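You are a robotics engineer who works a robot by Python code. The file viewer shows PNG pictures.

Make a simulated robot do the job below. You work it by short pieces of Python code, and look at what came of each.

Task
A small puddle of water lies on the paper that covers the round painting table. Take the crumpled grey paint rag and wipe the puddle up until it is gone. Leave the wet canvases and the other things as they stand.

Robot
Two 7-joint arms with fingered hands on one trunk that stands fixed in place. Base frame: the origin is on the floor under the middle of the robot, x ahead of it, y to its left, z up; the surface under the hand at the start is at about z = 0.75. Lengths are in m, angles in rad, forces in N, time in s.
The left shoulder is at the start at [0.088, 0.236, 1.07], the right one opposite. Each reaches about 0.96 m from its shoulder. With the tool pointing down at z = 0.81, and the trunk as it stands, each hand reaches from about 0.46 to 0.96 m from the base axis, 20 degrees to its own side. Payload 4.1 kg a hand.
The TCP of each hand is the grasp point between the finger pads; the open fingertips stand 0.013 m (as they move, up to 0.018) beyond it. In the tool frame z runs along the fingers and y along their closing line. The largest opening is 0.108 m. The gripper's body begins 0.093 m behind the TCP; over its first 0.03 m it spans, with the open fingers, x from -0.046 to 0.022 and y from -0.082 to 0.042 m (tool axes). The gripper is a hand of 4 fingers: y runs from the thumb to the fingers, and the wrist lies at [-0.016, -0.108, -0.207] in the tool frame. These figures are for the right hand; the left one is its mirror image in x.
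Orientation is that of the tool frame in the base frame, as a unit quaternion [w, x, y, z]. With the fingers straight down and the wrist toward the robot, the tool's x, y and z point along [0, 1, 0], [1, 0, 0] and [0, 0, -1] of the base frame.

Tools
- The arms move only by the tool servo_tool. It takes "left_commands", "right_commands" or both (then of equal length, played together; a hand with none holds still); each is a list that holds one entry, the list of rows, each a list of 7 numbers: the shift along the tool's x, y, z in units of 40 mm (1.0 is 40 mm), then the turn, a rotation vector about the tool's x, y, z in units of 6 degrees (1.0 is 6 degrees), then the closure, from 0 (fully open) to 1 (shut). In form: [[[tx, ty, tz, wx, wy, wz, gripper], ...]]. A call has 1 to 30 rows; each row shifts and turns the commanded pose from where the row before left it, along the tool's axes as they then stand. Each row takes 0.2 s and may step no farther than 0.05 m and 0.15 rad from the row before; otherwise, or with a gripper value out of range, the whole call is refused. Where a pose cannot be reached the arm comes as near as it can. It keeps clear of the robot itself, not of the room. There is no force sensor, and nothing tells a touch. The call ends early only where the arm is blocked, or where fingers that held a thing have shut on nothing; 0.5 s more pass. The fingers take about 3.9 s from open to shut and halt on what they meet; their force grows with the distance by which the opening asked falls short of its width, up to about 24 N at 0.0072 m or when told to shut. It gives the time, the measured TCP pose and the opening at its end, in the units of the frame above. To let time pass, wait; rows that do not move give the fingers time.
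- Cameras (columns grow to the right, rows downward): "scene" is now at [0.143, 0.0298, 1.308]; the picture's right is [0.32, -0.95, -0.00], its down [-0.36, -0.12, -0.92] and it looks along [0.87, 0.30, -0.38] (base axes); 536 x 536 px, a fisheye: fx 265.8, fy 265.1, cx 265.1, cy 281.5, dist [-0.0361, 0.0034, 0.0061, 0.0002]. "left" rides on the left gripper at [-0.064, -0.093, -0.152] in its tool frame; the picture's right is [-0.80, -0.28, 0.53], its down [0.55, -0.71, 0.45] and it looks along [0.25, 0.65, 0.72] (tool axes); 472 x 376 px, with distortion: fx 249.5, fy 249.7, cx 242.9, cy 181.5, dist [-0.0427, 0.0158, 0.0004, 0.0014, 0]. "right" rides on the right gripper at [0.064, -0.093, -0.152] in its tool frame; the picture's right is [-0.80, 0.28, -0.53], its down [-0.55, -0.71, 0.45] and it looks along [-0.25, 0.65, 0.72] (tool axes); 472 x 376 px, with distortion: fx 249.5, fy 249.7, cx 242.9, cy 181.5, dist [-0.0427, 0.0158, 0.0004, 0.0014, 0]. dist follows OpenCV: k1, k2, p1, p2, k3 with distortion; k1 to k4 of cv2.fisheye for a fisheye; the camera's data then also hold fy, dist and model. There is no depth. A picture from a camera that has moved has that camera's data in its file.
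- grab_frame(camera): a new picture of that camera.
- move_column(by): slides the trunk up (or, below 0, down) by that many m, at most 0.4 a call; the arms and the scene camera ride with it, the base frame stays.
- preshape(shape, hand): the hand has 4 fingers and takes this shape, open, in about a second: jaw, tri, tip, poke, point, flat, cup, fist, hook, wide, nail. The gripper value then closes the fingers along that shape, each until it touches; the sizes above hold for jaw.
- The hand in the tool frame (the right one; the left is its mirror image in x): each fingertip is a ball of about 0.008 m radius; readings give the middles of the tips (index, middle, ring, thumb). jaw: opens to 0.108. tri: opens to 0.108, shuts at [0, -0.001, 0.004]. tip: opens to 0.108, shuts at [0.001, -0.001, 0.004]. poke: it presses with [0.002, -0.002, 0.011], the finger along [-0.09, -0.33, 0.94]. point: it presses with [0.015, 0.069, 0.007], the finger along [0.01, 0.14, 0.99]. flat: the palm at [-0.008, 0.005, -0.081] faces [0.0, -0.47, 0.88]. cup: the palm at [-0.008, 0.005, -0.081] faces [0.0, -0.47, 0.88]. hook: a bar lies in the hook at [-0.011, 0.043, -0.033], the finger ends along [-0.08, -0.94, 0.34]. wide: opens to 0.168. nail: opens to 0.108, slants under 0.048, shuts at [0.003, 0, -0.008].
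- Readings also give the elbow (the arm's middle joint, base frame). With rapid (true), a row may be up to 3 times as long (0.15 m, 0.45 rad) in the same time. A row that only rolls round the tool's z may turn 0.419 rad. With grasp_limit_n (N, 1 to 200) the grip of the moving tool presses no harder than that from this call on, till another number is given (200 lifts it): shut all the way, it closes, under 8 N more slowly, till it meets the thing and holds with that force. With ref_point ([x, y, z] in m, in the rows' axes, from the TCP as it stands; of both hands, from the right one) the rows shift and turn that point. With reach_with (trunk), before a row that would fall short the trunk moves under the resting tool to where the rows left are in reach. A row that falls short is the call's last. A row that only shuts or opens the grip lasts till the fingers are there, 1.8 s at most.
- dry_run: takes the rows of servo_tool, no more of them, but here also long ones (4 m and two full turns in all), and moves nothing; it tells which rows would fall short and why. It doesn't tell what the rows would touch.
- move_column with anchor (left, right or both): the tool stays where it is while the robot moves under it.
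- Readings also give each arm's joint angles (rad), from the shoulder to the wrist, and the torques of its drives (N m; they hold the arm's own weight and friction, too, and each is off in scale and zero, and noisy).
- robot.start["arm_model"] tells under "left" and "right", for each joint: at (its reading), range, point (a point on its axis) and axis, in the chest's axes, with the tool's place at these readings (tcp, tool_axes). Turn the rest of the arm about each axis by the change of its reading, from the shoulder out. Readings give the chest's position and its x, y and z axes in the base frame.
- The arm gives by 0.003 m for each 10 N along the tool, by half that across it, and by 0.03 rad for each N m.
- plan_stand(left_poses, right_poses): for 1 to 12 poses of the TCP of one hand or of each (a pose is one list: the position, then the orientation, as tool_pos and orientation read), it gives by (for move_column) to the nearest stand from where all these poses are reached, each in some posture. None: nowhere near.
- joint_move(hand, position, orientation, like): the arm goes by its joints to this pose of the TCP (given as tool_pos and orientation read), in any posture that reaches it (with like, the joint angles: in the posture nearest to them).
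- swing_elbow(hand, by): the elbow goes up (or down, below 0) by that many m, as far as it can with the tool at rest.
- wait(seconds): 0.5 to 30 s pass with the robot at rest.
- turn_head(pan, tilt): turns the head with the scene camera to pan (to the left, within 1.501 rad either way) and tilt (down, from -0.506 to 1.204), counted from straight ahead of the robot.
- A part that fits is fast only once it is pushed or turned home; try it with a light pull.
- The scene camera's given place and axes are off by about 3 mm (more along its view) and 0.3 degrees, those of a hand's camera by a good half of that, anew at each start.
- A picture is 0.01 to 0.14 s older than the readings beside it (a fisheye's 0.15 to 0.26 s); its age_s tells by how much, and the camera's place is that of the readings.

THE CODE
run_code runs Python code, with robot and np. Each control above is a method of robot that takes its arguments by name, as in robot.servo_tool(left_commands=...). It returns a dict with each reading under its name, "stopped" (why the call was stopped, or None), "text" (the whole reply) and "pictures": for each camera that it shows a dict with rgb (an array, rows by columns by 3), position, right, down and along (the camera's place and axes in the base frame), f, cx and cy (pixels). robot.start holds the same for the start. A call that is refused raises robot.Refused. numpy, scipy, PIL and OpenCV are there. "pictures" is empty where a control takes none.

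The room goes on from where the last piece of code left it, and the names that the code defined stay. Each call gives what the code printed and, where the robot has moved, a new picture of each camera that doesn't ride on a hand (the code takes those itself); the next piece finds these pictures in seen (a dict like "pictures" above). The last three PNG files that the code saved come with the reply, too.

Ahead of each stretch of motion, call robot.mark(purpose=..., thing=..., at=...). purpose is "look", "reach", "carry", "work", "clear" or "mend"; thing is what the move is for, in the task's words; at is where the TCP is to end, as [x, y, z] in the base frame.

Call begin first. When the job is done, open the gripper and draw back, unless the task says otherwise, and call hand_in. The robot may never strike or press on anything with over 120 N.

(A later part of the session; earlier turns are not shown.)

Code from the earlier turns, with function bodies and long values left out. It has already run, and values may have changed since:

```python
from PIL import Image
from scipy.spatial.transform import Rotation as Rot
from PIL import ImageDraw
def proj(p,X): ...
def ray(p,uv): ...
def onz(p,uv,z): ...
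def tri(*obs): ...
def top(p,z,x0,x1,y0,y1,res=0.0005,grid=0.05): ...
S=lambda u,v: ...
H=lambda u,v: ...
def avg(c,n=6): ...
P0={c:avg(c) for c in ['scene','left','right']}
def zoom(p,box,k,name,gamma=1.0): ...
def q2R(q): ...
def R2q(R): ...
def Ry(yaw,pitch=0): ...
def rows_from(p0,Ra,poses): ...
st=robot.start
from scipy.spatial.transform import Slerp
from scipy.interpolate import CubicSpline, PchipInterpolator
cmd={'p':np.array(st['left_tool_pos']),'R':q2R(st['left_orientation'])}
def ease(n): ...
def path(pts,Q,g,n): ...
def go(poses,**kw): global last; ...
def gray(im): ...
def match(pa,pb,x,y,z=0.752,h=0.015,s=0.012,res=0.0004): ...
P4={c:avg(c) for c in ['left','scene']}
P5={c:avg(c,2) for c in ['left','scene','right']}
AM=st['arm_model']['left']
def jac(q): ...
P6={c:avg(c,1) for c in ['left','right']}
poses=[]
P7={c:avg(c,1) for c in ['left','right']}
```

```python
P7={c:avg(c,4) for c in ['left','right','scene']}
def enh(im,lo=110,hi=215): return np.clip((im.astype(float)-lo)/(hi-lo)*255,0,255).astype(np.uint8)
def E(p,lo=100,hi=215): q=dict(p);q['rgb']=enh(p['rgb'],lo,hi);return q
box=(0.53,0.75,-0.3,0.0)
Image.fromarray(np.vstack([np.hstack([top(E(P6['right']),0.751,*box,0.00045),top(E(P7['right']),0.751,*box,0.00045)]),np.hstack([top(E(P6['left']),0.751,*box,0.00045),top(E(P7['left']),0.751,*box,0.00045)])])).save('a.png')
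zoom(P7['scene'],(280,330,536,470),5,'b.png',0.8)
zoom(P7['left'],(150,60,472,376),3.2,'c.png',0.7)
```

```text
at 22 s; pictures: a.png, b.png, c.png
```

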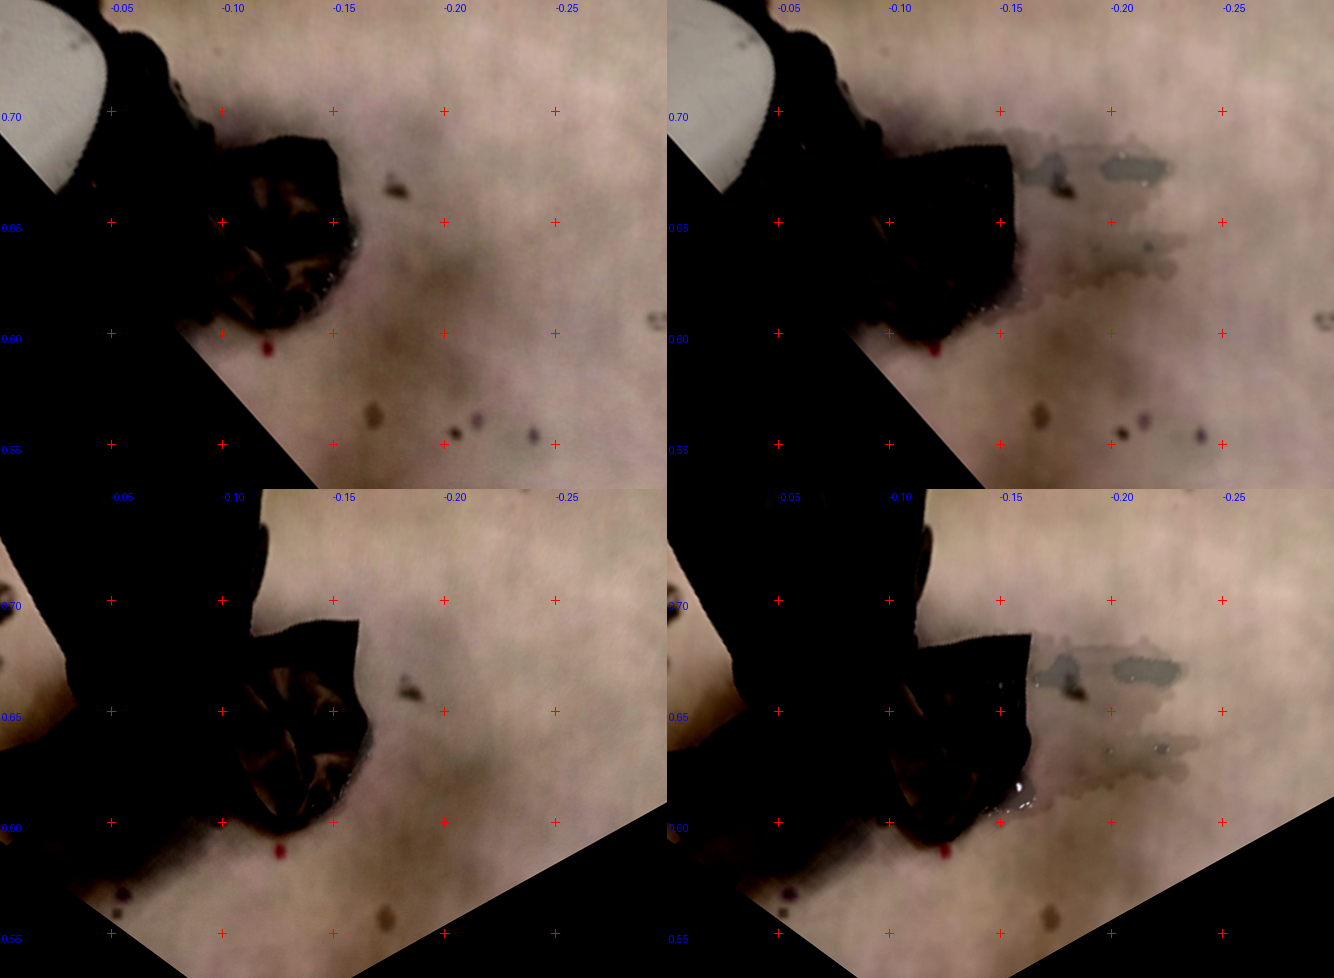

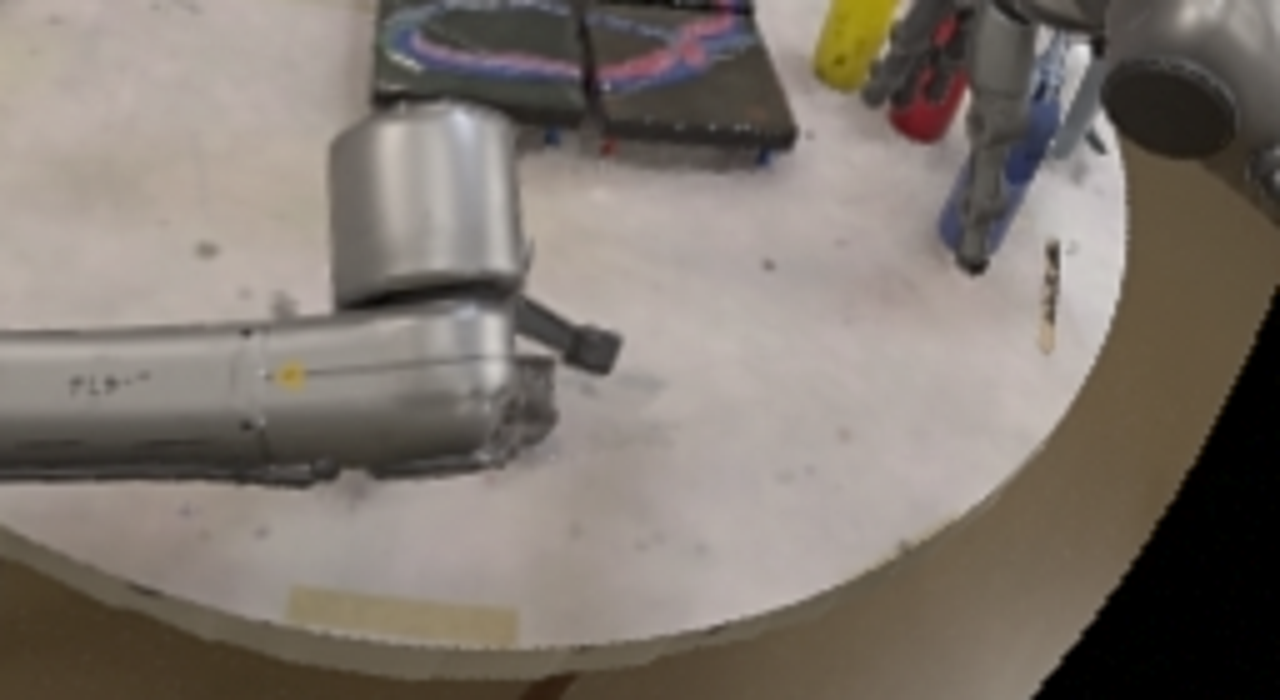

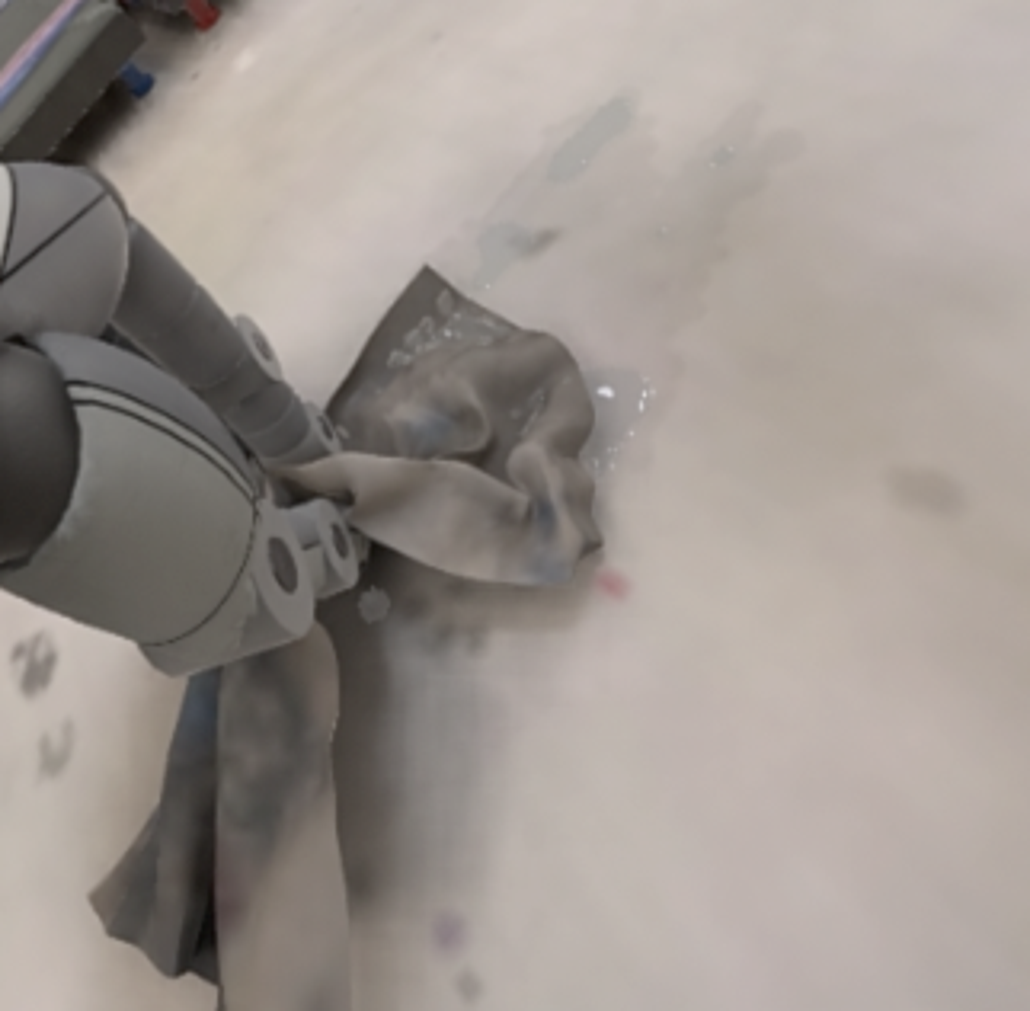

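```python
def intool(p,pos,q):
    R=q2R(q).inv();o=dict(p);o['position']=R.apply(p['position']-np.array(pos))
    for k in ['right','down','along']:o[k]=R.apply(p[k])
    return o
L7=intool(P7['left'],[0.6381,-0.0874,0.7642],[0.001,0.819,0.574,0.001])
S7=intool(P7['scene'],[0.6381,-0.0874,0.7642],[0.001,0.819,0.574,0.001])
S5=intool(P5['scene'],[0.6448,-0.0503,0.8201],[0.0,0.819,0.574,0.001])
S4=intool(P4['scene'],[0.7849,0.1768,0.7643],[0.001,0.694,0.72,0.002])
for uv in [(177.5,340.3),(205.6,365.6),(216,375),(258,375),(250,256),(208,272)]:
    print(uv,[onz(L7,uv,z).round(3).tolist() for z in [0.013,0,-0.015,-0.03]])
for p,uv in [(S5,(340,404.3)),(S7,(351,429)),(S4,(270.5,373))]:
    print(uv,[onz(p,uv,z).round(3).tolist() for z in [0.013,0,-0.015,-0.03]])
Image.fromarray(np.hstack([top(P5['left'],0.751,0.5,0.75,-0.2,0.12,0.0005),top(P7['left'],0.751,0.5,0.75,-0.2,0.12,0.0005)])).save('a.png')
zoom(P7['scene'],(320,400,410,450),12,'b.png',0.8)
```

```text
(177.5, 340.3) [[0.093, -0.042, 0.013], [0.081, -0.046, 0.0], [0.067, -0.051, -0.015], [0.053, -0.055, -0.03]]
(205.6, 365.6) [[0.07, -0.066, 0.013], [0.06, -0.068, 0.0], [0.048, -0.07, -0.015], [0.036, -0.073, -0.03]]
(216, 375) [[0.063, -0.073, 0.013], [0.053, -0.075, 0.0], [0.042, -0.077, -0.015], [0.03, -0.078, -0.03]]
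(258, 375) [[0.032, -0.082, 0.013], [0.024, -0.083, -0.0], [0.016, -0.084, -0.015], [0.007, -0.085, -0.03]]
(250, 256) [[0.011, -0.011, 0.013], [0.005, -0.017, 0.0], [-0.001, -0.025, -0.015], [-0.008, -0.032, -0.03]]
(208, 272) [[0.052, -0.004, 0.013], [0.043, -0.011, 0.0], [0.033, -0.019, -0.015], [0.022, -0.027, -0.03]]
(340, 404.3) [[0.024, -0.057, 0.013], [0.021, -0.068, 0.0], [0.017, -0.082, -0.015], [0.013, -0.095, -0.03]]
(351, 429) [[0.009, -0.077, 0.013], [0.007, -0.087, 0.0], [0.006, -0.099, -0.015], [0.004, -0.11, -0.03]]
(270.5, 373) [[0.038, -0.056, 0.013], [0.034, -0.07, 0.0], [0.03, -0.085, -0.015], [0.025, -0.101, -0.03]]
at 22 s; pictures: a.png, b.png
```

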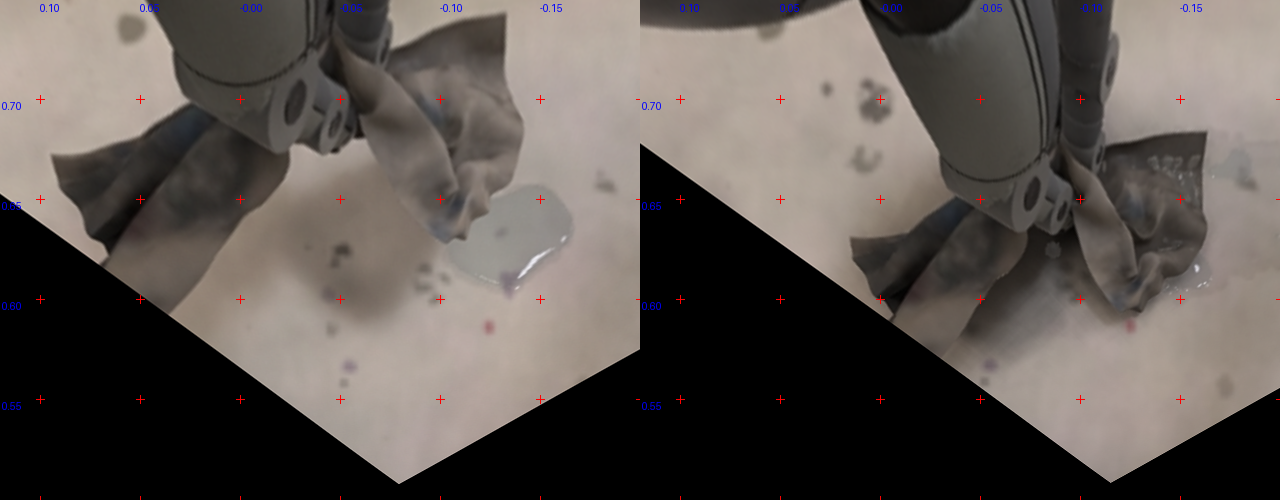

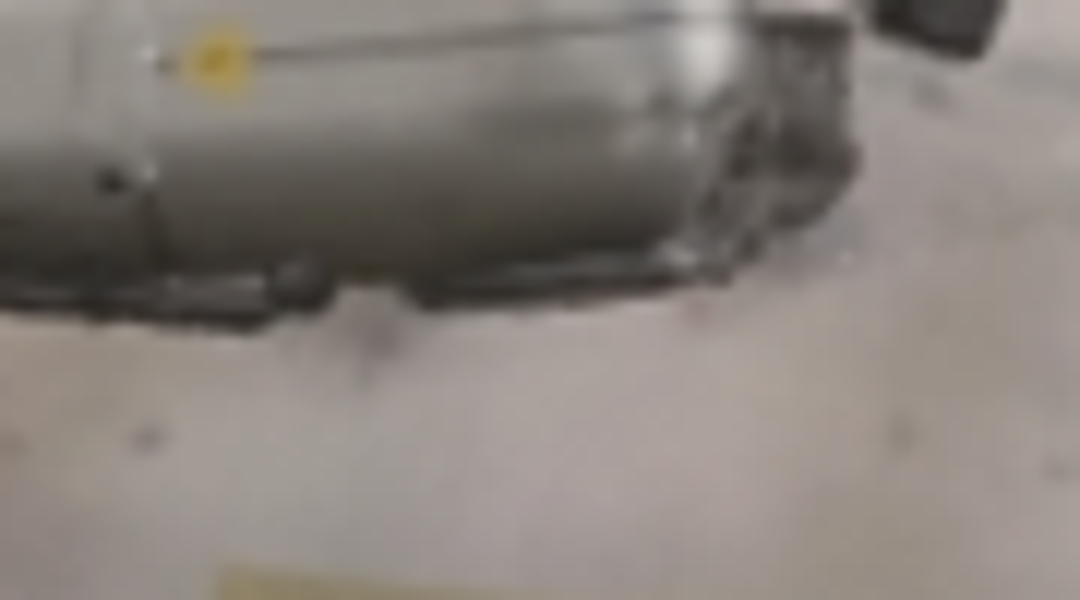

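```python
def Rt(yaw,tilt,d=(0.5,-0.85)):
    d=np.array([d[0],d[1],0.]);d/=np.linalg.norm(d)
    ax=np.cross(d,[0,0,1.])   # turns d toward tool +z (down)
    return Ry(yaw)*Rot.from_rotvec(ax*np.radians(tilt))
for yaw in [-20,-5]:
    Q=Rt(yaw,32)
    for nme,v in [('wingA',(0.067,-0.051,-0.015)),('wingB',(0.016,-0.084,-0.015)),('wingmid',(0.04,-0.05,-0.005)),('ring',(0.027,0.004,0.001)),('thumb',(-0.002,0,0)),('thumbjoint',(0,-0.05,-0.035)),('wet',(-0.06,0.04,0.013)),('wrist',(0.016,-0.108,-0.207)),('cam',(-0.064,-0.093,-0.152))]:
        print(nme,Q.apply(v).round(3))
    rows=rows_from(cmd['p'],cmd['R'],[([0.66,-0.11,0.81],Q,1),([0.71,-0.28,0.79],Q,1),([0.71,-0.28,0.767],Q,1),([0.71,-0.12,0.767],Q,1),([0.65,-0.12,0.767],Q,1),([0.65,-0.28,0.767],Q,1)])
    print(robot.dry_run(left_commands=[rows])['text'])
```

```text
wingA [-0.023  0.077 -0.029]
wingB [-0.071  0.04  -0.03 ]
wingmid [-0.029  0.049 -0.029]
ring [ 0.014  0.022 -0.006]
thumb [-0.001 -0.002  0.001]
thumbjoint [-0.055  0.026  0.007]
wet [ 0.015 -0.068  0.023]
wrist [-0.156  0.125  0.122]
cam [-0.156  0.028  0.104]
every row is in reach
left fingertips at the last pose, as now bent (base frame): [[0.661, -0.292, 0.771], [0.662, -0.275, 0.765], [0.663, -0.258, 0.761], [0.649, -0.284, 0.769]]
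wingA [-0.042  0.069 -0.029]
wingB [-0.079  0.021 -0.03 ]
wingmid [-0.041  0.04  -0.029]
ring [ 0.008  0.025 -0.006]
thumb [-0.    -0.002  0.001]
thumbjoint [-0.06   0.011  0.007]
wet [ 0.032 -0.062  0.023]
wrist [-0.183  0.08   0.122]
cam [-0.158 -0.013  0.104]
every row is in reach
left fingertips at the last pose, as now bent (base frame): [[0.663, -0.289, 0.771], [0.66, -0.272, 0.765], [0.656, -0.256, 0.761], [0.65, -0.284, 0.769]]
at 22 s; pictures: scene
```

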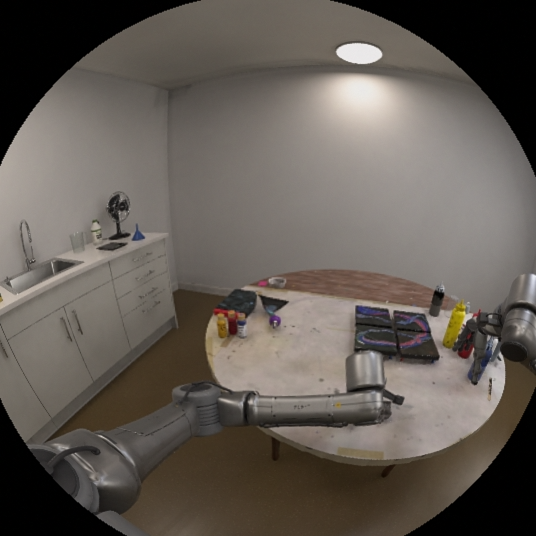

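```python
robot.mark(purpose='work',thing='puddle of water',at=[0.69,-0.125,0.805])
n=8
ps=path([[0.648,-0.092,0.792],[0.69,-0.125,0.805]],Rt(-20,30),1.0,n)
r=go(ps)
P8={c:avg(c,3) for c in ['left','right','scene']}
zoom(P8['left'],(150,60,472,376),3.2,'a.png',0.9)
zoom(P8['right'],(0,80,180,280),5,'b.png',0.8)
Image.fromarray(np.hstack([top(E(P8['right'],60,215),0.751,*box,0.00045),top(E(P8['left'],60,215),0.751,*box,0.00045)])).save('c.png')
```

```text
stopped None cmd [ 0.69  -0.125  0.805]
  time_s 23.7
  left_tool_pos [0.688, -0.1252, 0.8063]
  left_orientation [0.258, 0.792, 0.553, 0.022]
  left_finger_gap 0.0014
  left_fingertips [[-0.0065, 0.0132, 0.0057], [0.011, 0.0088, 0.0043], [0.0263, 0.0028, 0.0006], [-0.0023, 0.0002, -0.0003]]
  left_joint angles [0.857, 0.314, -1.009, 1.723, 0.059, -1.014, 1.234]
  left_joint torques [15.48, 0.45, 12.78, 5.92, -1.75, 0.67, 0.21]
  left_elbow [0.3887, 0.2866, 0.8361]
  chest position [0.0041, -0.0014, 1.06]
at 24 s; pictures: scene, a.png, b.png, c.png
```

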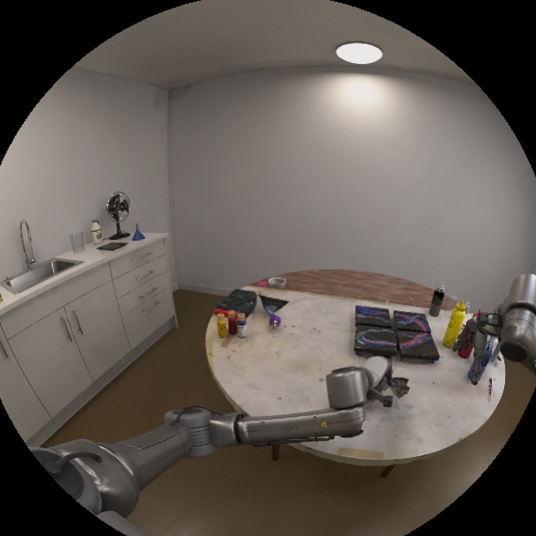

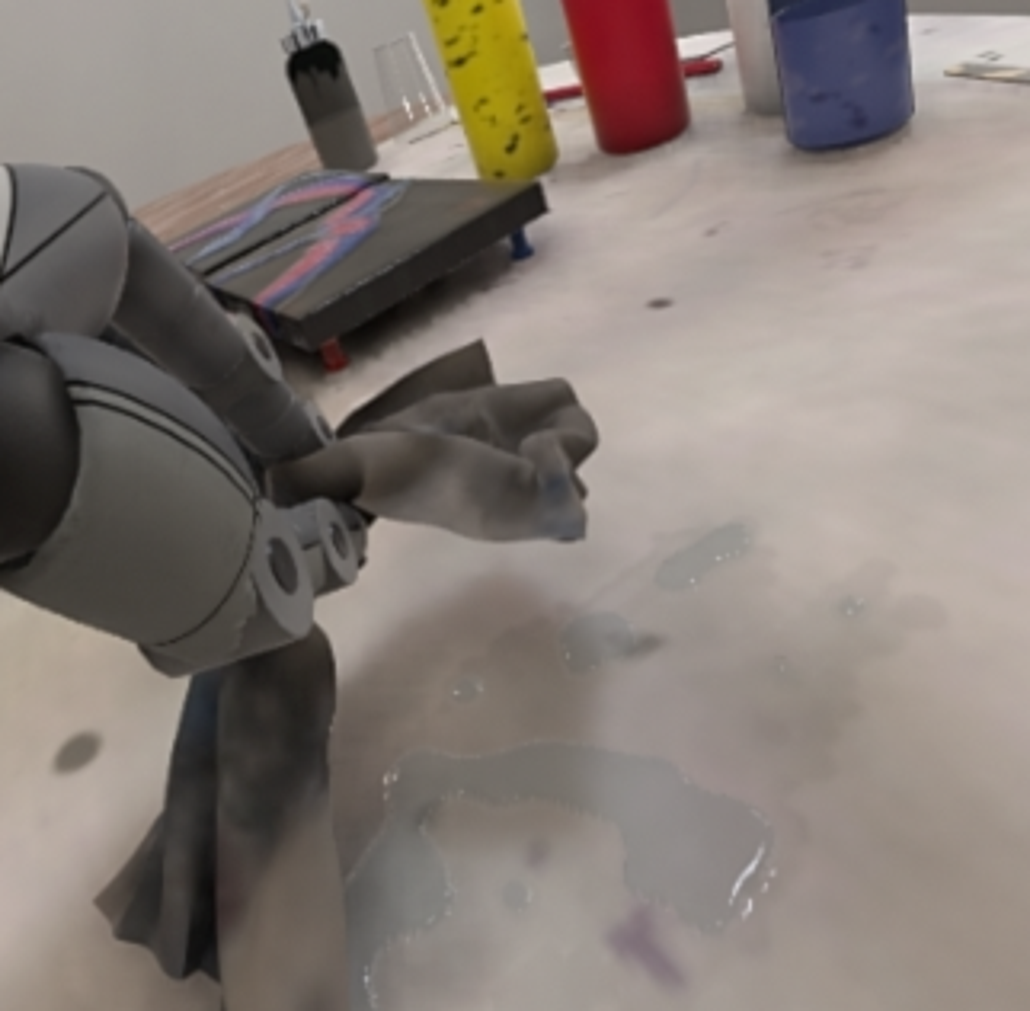

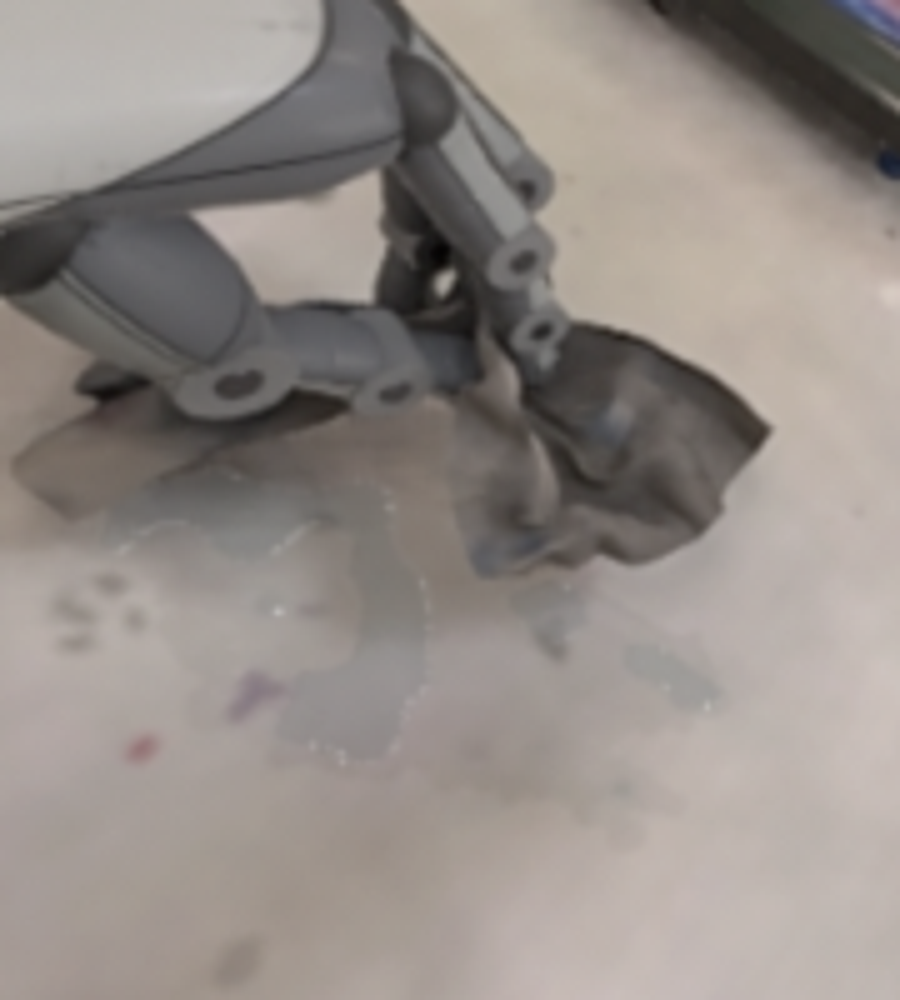

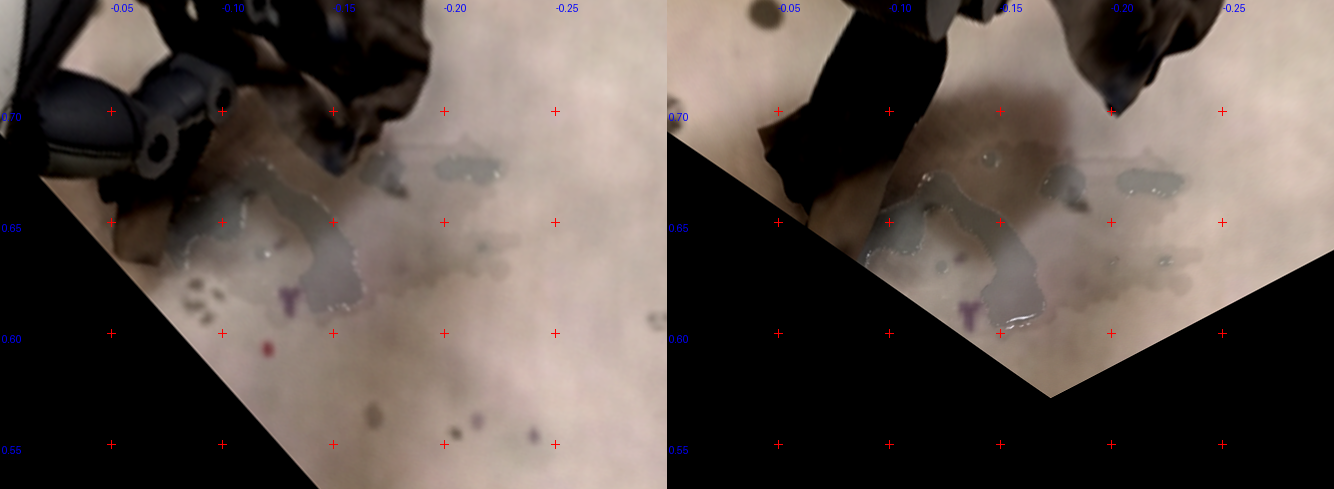

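```python
def fk(q,chest):
    pts=np.array(AM['point']);ax=np.array(AM['axis']);tcp=np.array(AM['tcp']);Rr=Rot.from_matrix(np.array(AM['tool_axes']).T)
    for i in range(7):
        R=Rot.from_rotvec(ax[i]*(q[i]-AM['at'][i]));o=pts[i].copy()
        if i<6:
            pts[i+1:]=R.apply(pts[i+1:]-o)+o; ax[i+1:]=R.apply(ax[i+1:])
        tcp=R.apply(tcp-o)+o;Rr=R*Rr
    return pts+chest,ax,tcp+chest,Rr
ims=[]
for p,q,ch,bx in [(P0['scene'],st['left_joint angles'],st['chest position'],(50,170,270,390)),(P8['scene'],last['left_joint angles'],last['chest position'],(170,280,390,500))]:
    pts,ax,tcp,_=fk(q,np.array(ch));print(pts.round(3),ax[5].round(3),tcp)
    I=Image.fromarray(p['rgb']).crop(bx).resize((880,880),Image.BICUBIC);d=ImageDraw.Draw(I)
    def dot(X,c):
        u=(proj(p,X)[0]+.5-bx[:2])*4;d.ellipse([u[0]-2,u[1]-2,u[0]+2,u[1]+2],fill=c)
    for s in np.arange(-0.04,0.141,0.02): dot(pts[5]+s*ax[5],(255,0,0) if abs(s)>1e-6 else (0,255,0))
    e1=np.cross(ax[5],[0,0,1]);e1/=np.linalg.norm(e1);e2=np.cross(ax[5],e1)
    for a in np.linspace(0,6.28,24): dot(pts[5]+0.08*ax[5]+0.03*(np.cos(a)*e1+np.sin(a)*e2),(255,255,0))
    for i in (3,4): dot(pts[i],(0,255,255))
    ims.append(np.array(I))
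Image.fromarray(np.hstack(ims)).save('a.png')
from scipy.optimize import least_squares
def ik(p,Q,q0,ch):
    def f(q):
        _,_,t,R=fk(q,ch);return np.r_[(t-p)*100,(R*Q.inv()).as_rotvec()*20,(q-q0)*0.3]
    return least_squares(f,q0).x
q0=np.array(last['left_joint angles']);ch=np.array(last['chest position'])
for p in [(0.71,-0.28,0.768),(0.65,-0.28,0.768),(0.71,-0.12,0.768),(0.65,-0.12,0.768)]:
    q=ik(np.array(p),cmd['R'],q0,ch);pts,ax,_,_=fk(q,ch)
    print(p,'elbow',pts[3].round(3),'j5',pts[4].round(3),'wrist',pts[5].round(3),'disc',(pts[5]+0.08*ax[5]).round(3))
```

```text
[[0.071 0.166 1.061]
 [0.09  0.237 1.071]
 [0.163 0.323 1.05 ]
 [0.354 0.51  1.019]
 [0.406 0.441 1.088]
 [0.497 0.304 1.253]
 [0.531 0.304 1.21 ]] [-0.654 -0.567 -0.501] [0.60734411 0.28739938 1.04728542]
[[ 0.07   0.164  1.061]
 [ 0.086  0.236  1.068]
 [ 0.173  0.259  0.997]
 [ 0.388  0.286  0.835]
 [ 0.438  0.188  0.84 ]
 [ 0.53  -0.004  0.938]
 [ 0.573 -0.029  0.914]] [-0.592 -0.322 -0.739] [ 0.68496729 -0.12544873  0.81083502]
(0.71, -0.28, 0.768) elbow [0.39  0.133 0.856] j5 [0.447 0.04  0.839] wrist [ 0.557 -0.158  0.897] disc [ 0.511 -0.176  0.833]
(0.65, -0.28, 0.768) elbow [0.375 0.149 0.829] j5 [0.418 0.048 0.819] wrist [ 0.497 -0.158  0.897] disc [ 0.451 -0.174  0.832]
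(0.71, -0.12, 0.768) elbow [0.381 0.282 0.826] j5 [0.441 0.189 0.819] wrist [0.557 0.002 0.896] disc [ 0.509 -0.024  0.838]
(0.65, -0.12, 0.768) elbow [0.359 0.296 0.804] j5 [0.407 0.196 0.803] wrist [0.497 0.002 0.896] disc [ 0.449 -0.022  0.837]
at 24 s; pictures: a.png
```

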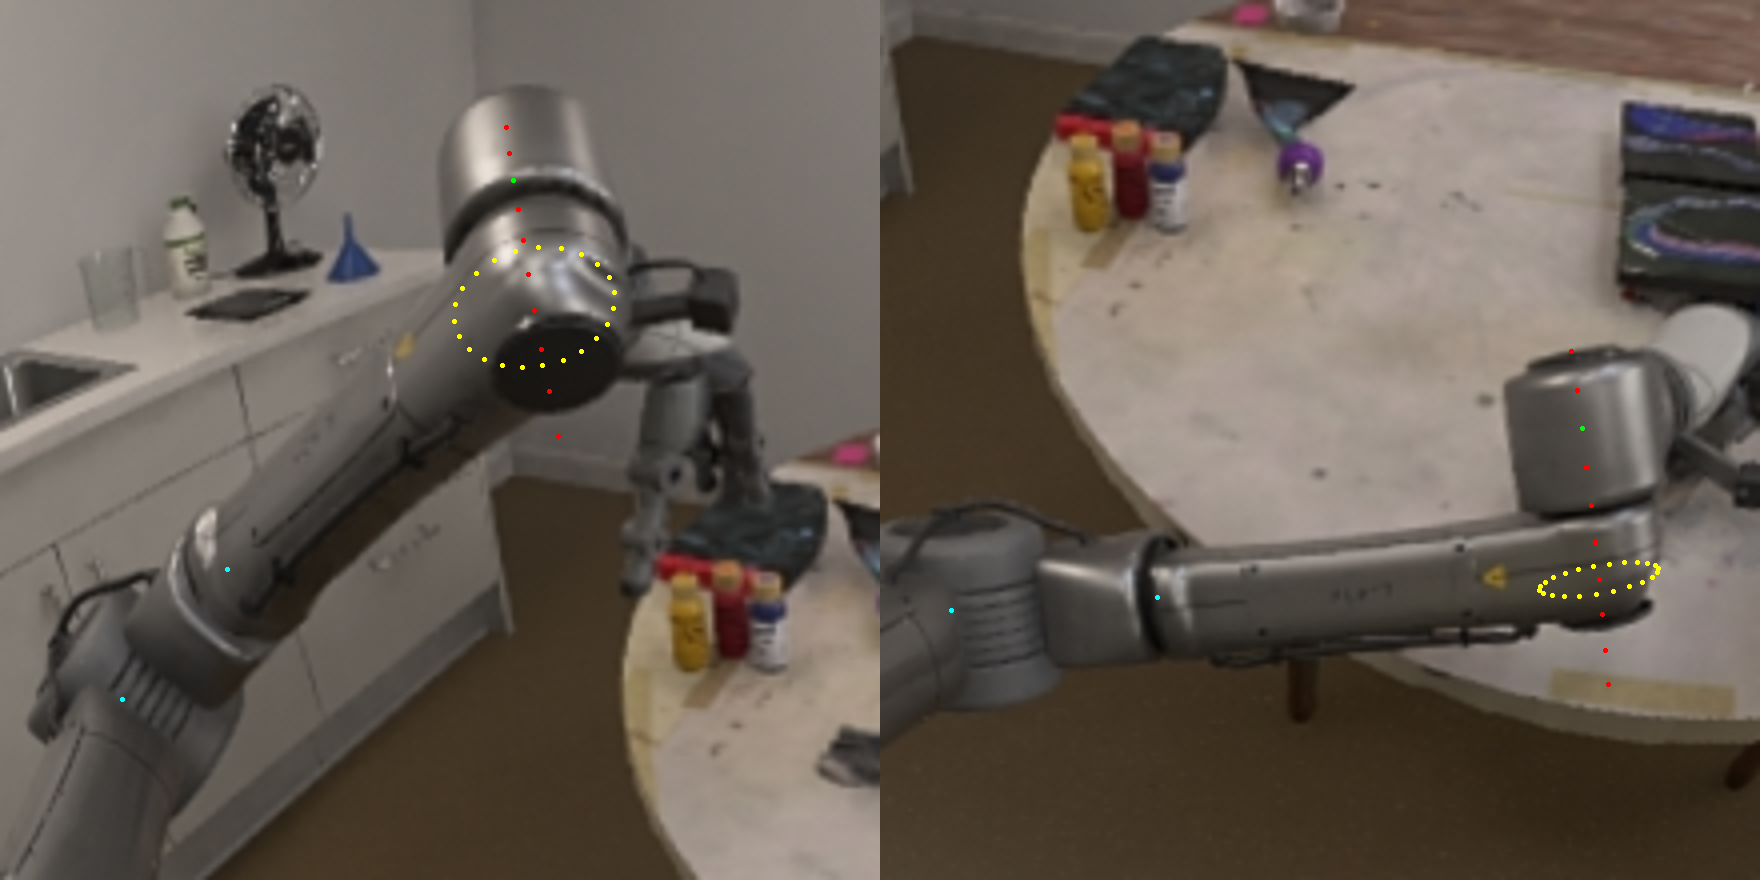

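```python
robot.mark(purpose='work',thing='puddle of water',at=[0.70,-0.28,0.772])
r=go(path([[0.70,-0.235,0.795],[0.70,-0.28,0.772]],Rt(-20,30),1.0,9))
def look(n=2,rb=(0,80,240,320)):
    Pp={c:avg(c,n) for c in ['left','right']}
    zoom(Pp['left'],(150,60,472,376),3.2,'a.png',0.9)
    zoom(Pp['right'],rb,4,'b.png',0.8)
    Image.fromarray(np.hstack([top(E(Pp['right'],60,215),0.751,*box,0.00045),top(E(Pp['left'],60,215),0.751,*box,0.00045)])).save('c.png')
    return Pp
print(r['right_tool_pos'])
P9=look()
```

```text
stopped None cmd [ 0.7   -0.28   0.772]
  time_s 26.3
  left_tool_pos [0.6987, -0.282, 0.7738]
  left_orientation [0.258, 0.792, 0.553, 0.022]
  left_finger_gap 0.0014
  left_fingertips [[-0.0065, 0.0132, 0.0057], [0.011, 0.0088, 0.0043], [0.0263, 0.0028, 0.0006], [-0.0023, 0.0002, -0.0003]]
  left_joint angles [1.021, -0.03, -1.127, 1.213, -0.054, -0.883, 1.412]
  left_joint torques [15.2, -1.14, 12.24, 6.28, -1.71, 0.54, 0.26]
  left_elbow [0.3956, 0.1439, 0.8606]
  chest position [0.0052, -0.002, 1.0605]
[0.6105, -0.2853, 0.9665]
at 26 s; pictures: scene, a.png, b.png, c.png
```

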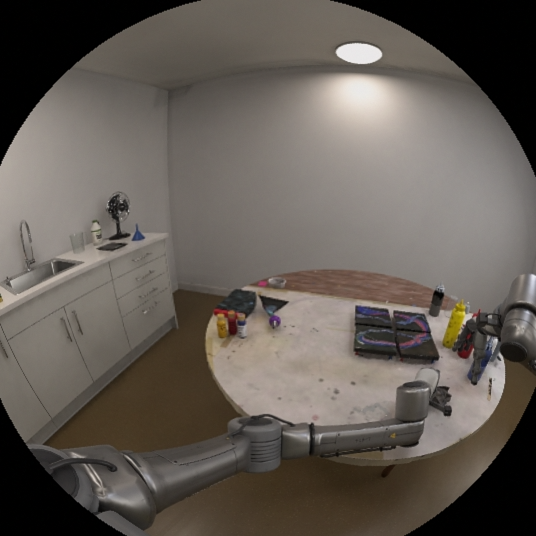

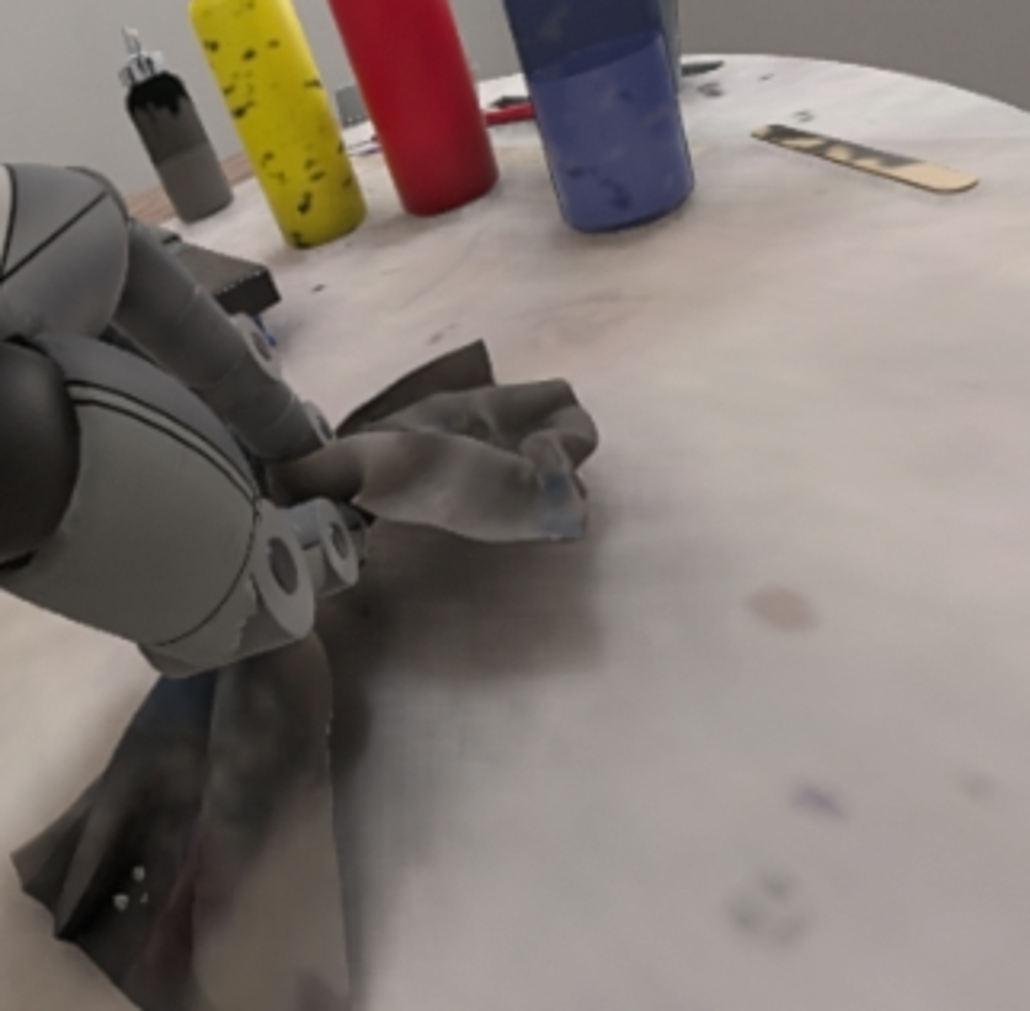

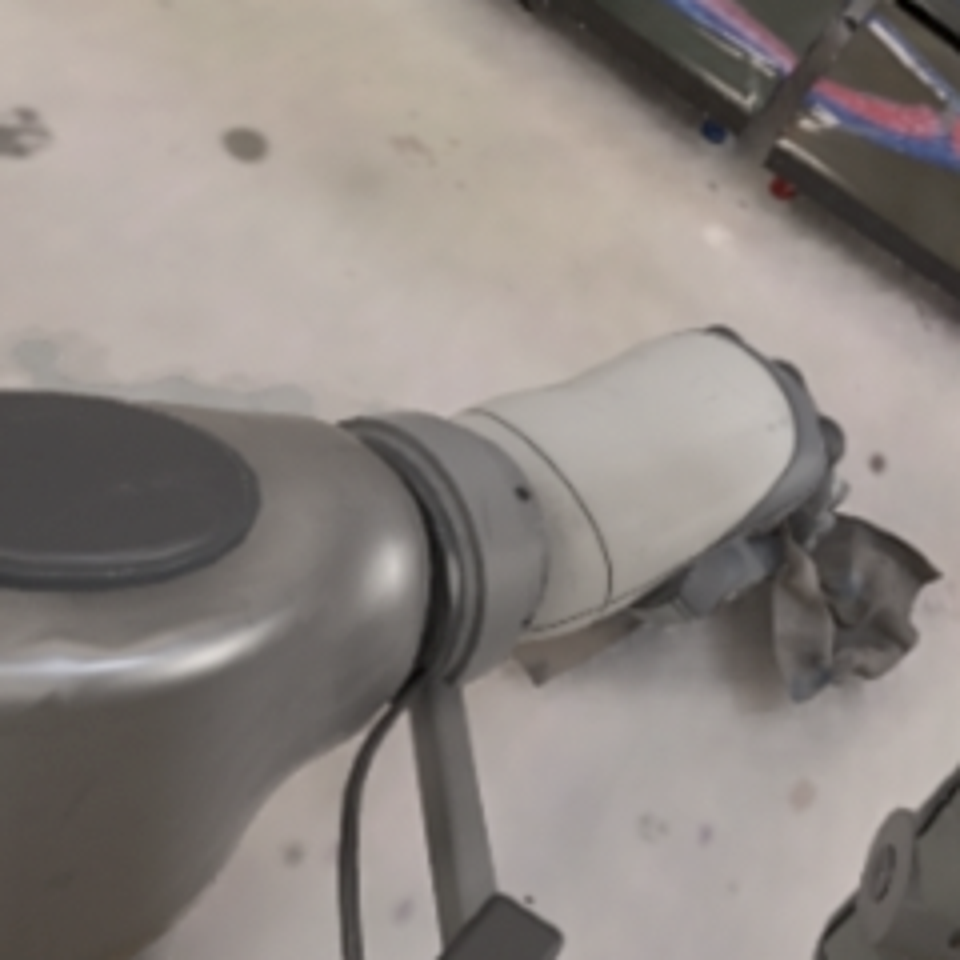

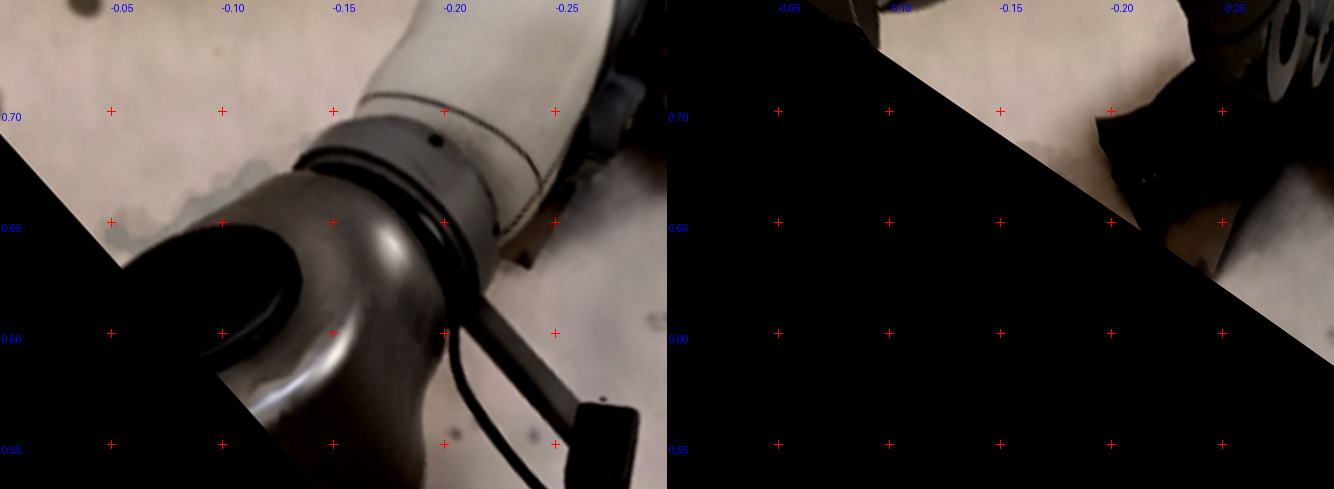

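```python
P9['scene']=avg('scene',8)
box=(0.53,0.75,-0.3,0.02)
Image.fromarray(top(E(P9['scene'],90,200),0.753,*box,0.0003)).save('a.png')
Image.fromarray(top(E(P9['left'],0,150),0.751,0.6,0.75,-0.33,-0.15,0.0002)).save('b.png')
```

```text
at 26 s; pictures: a.png, b.png
```

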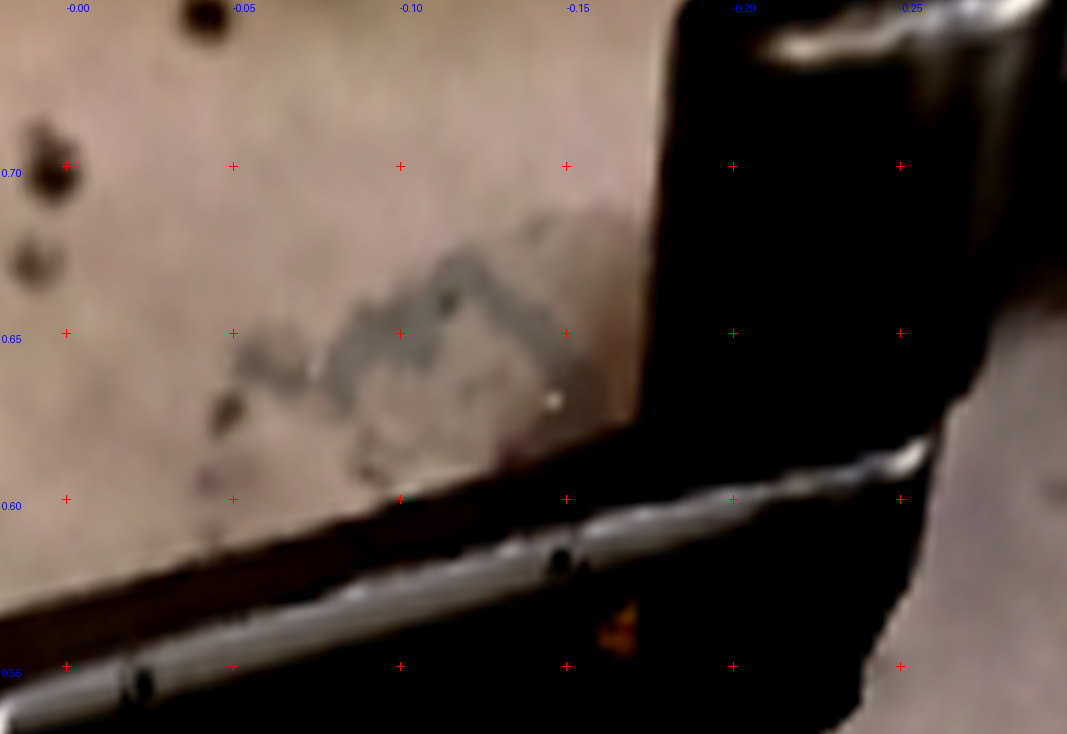

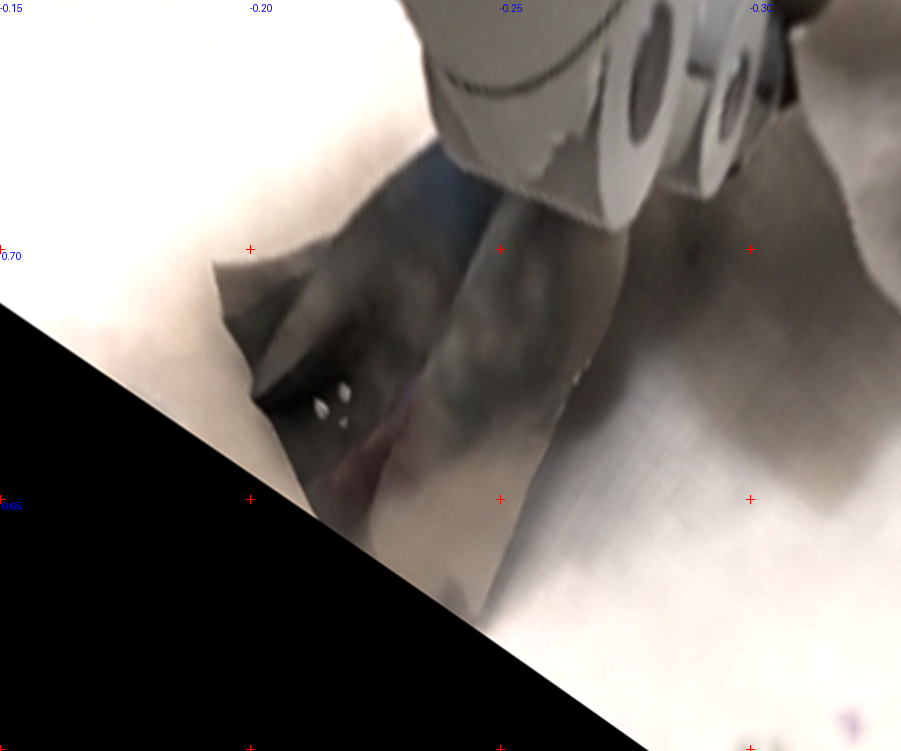

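```python
QT=Rt(-20,30)
def spl(pts,n,Q=None,z=None):
    pts=np.array([cmd['p']]+[[p[0],p[1],p[2] if len(p)>2 else z] for p in pts],float)
    s=np.r_[0,np.cumsum(np.linalg.norm(np.diff(pts,axis=0),axis=1))];print('len',s[-1].round(3));s/=s[-1]
    f=PchipInterpolator(s,pts); sl=Slerp([0,1],Rot.concatenate([cmd['R'],Q if Q is not None else cmd['R']]))
    return [(f(t),sl(min(1,t)),1.0) for t in np.arange(1,n+1)/n]
robot.mark(purpose='work',thing='puddle of water',at=[0.648,-0.215,0.769])
r=go(spl([(0.657,-0.288),(0.66,-0.262),(0.708,-0.245),(0.705,-0.228),(0.648,-0.215)],30,z=0.7685))
P10=look()
```

```text
len 0.197
stopped None cmd [ 0.648  -0.215   0.7685]
  time_s 32.8
  left_tool_pos [0.646, -0.2137, 0.7682]
  left_orientation [0.26, 0.791, 0.553, 0.022]
  left_finger_gap 0.0014
  left_fingertips [[-0.0065, 0.0132, 0.0057], [0.011, 0.0088, 0.0043], [0.0263, 0.0028, 0.0006], [-0.0023, 0.0002, -0.0003]]
  left_joint angles [0.92, 0.169, -1.201, 1.59, -0.084, -1.04, 1.461]
  left_joint torques [15.13, -2.0, 13.48, 5.65, -1.59, 0.51, 0.2]
  left_elbow [0.3909, 0.2287, 0.8402]
  chest position [0.005, -0.0015, 1.0601]
at 33 s; pictures: scene, a.png, b.png, c.png
```

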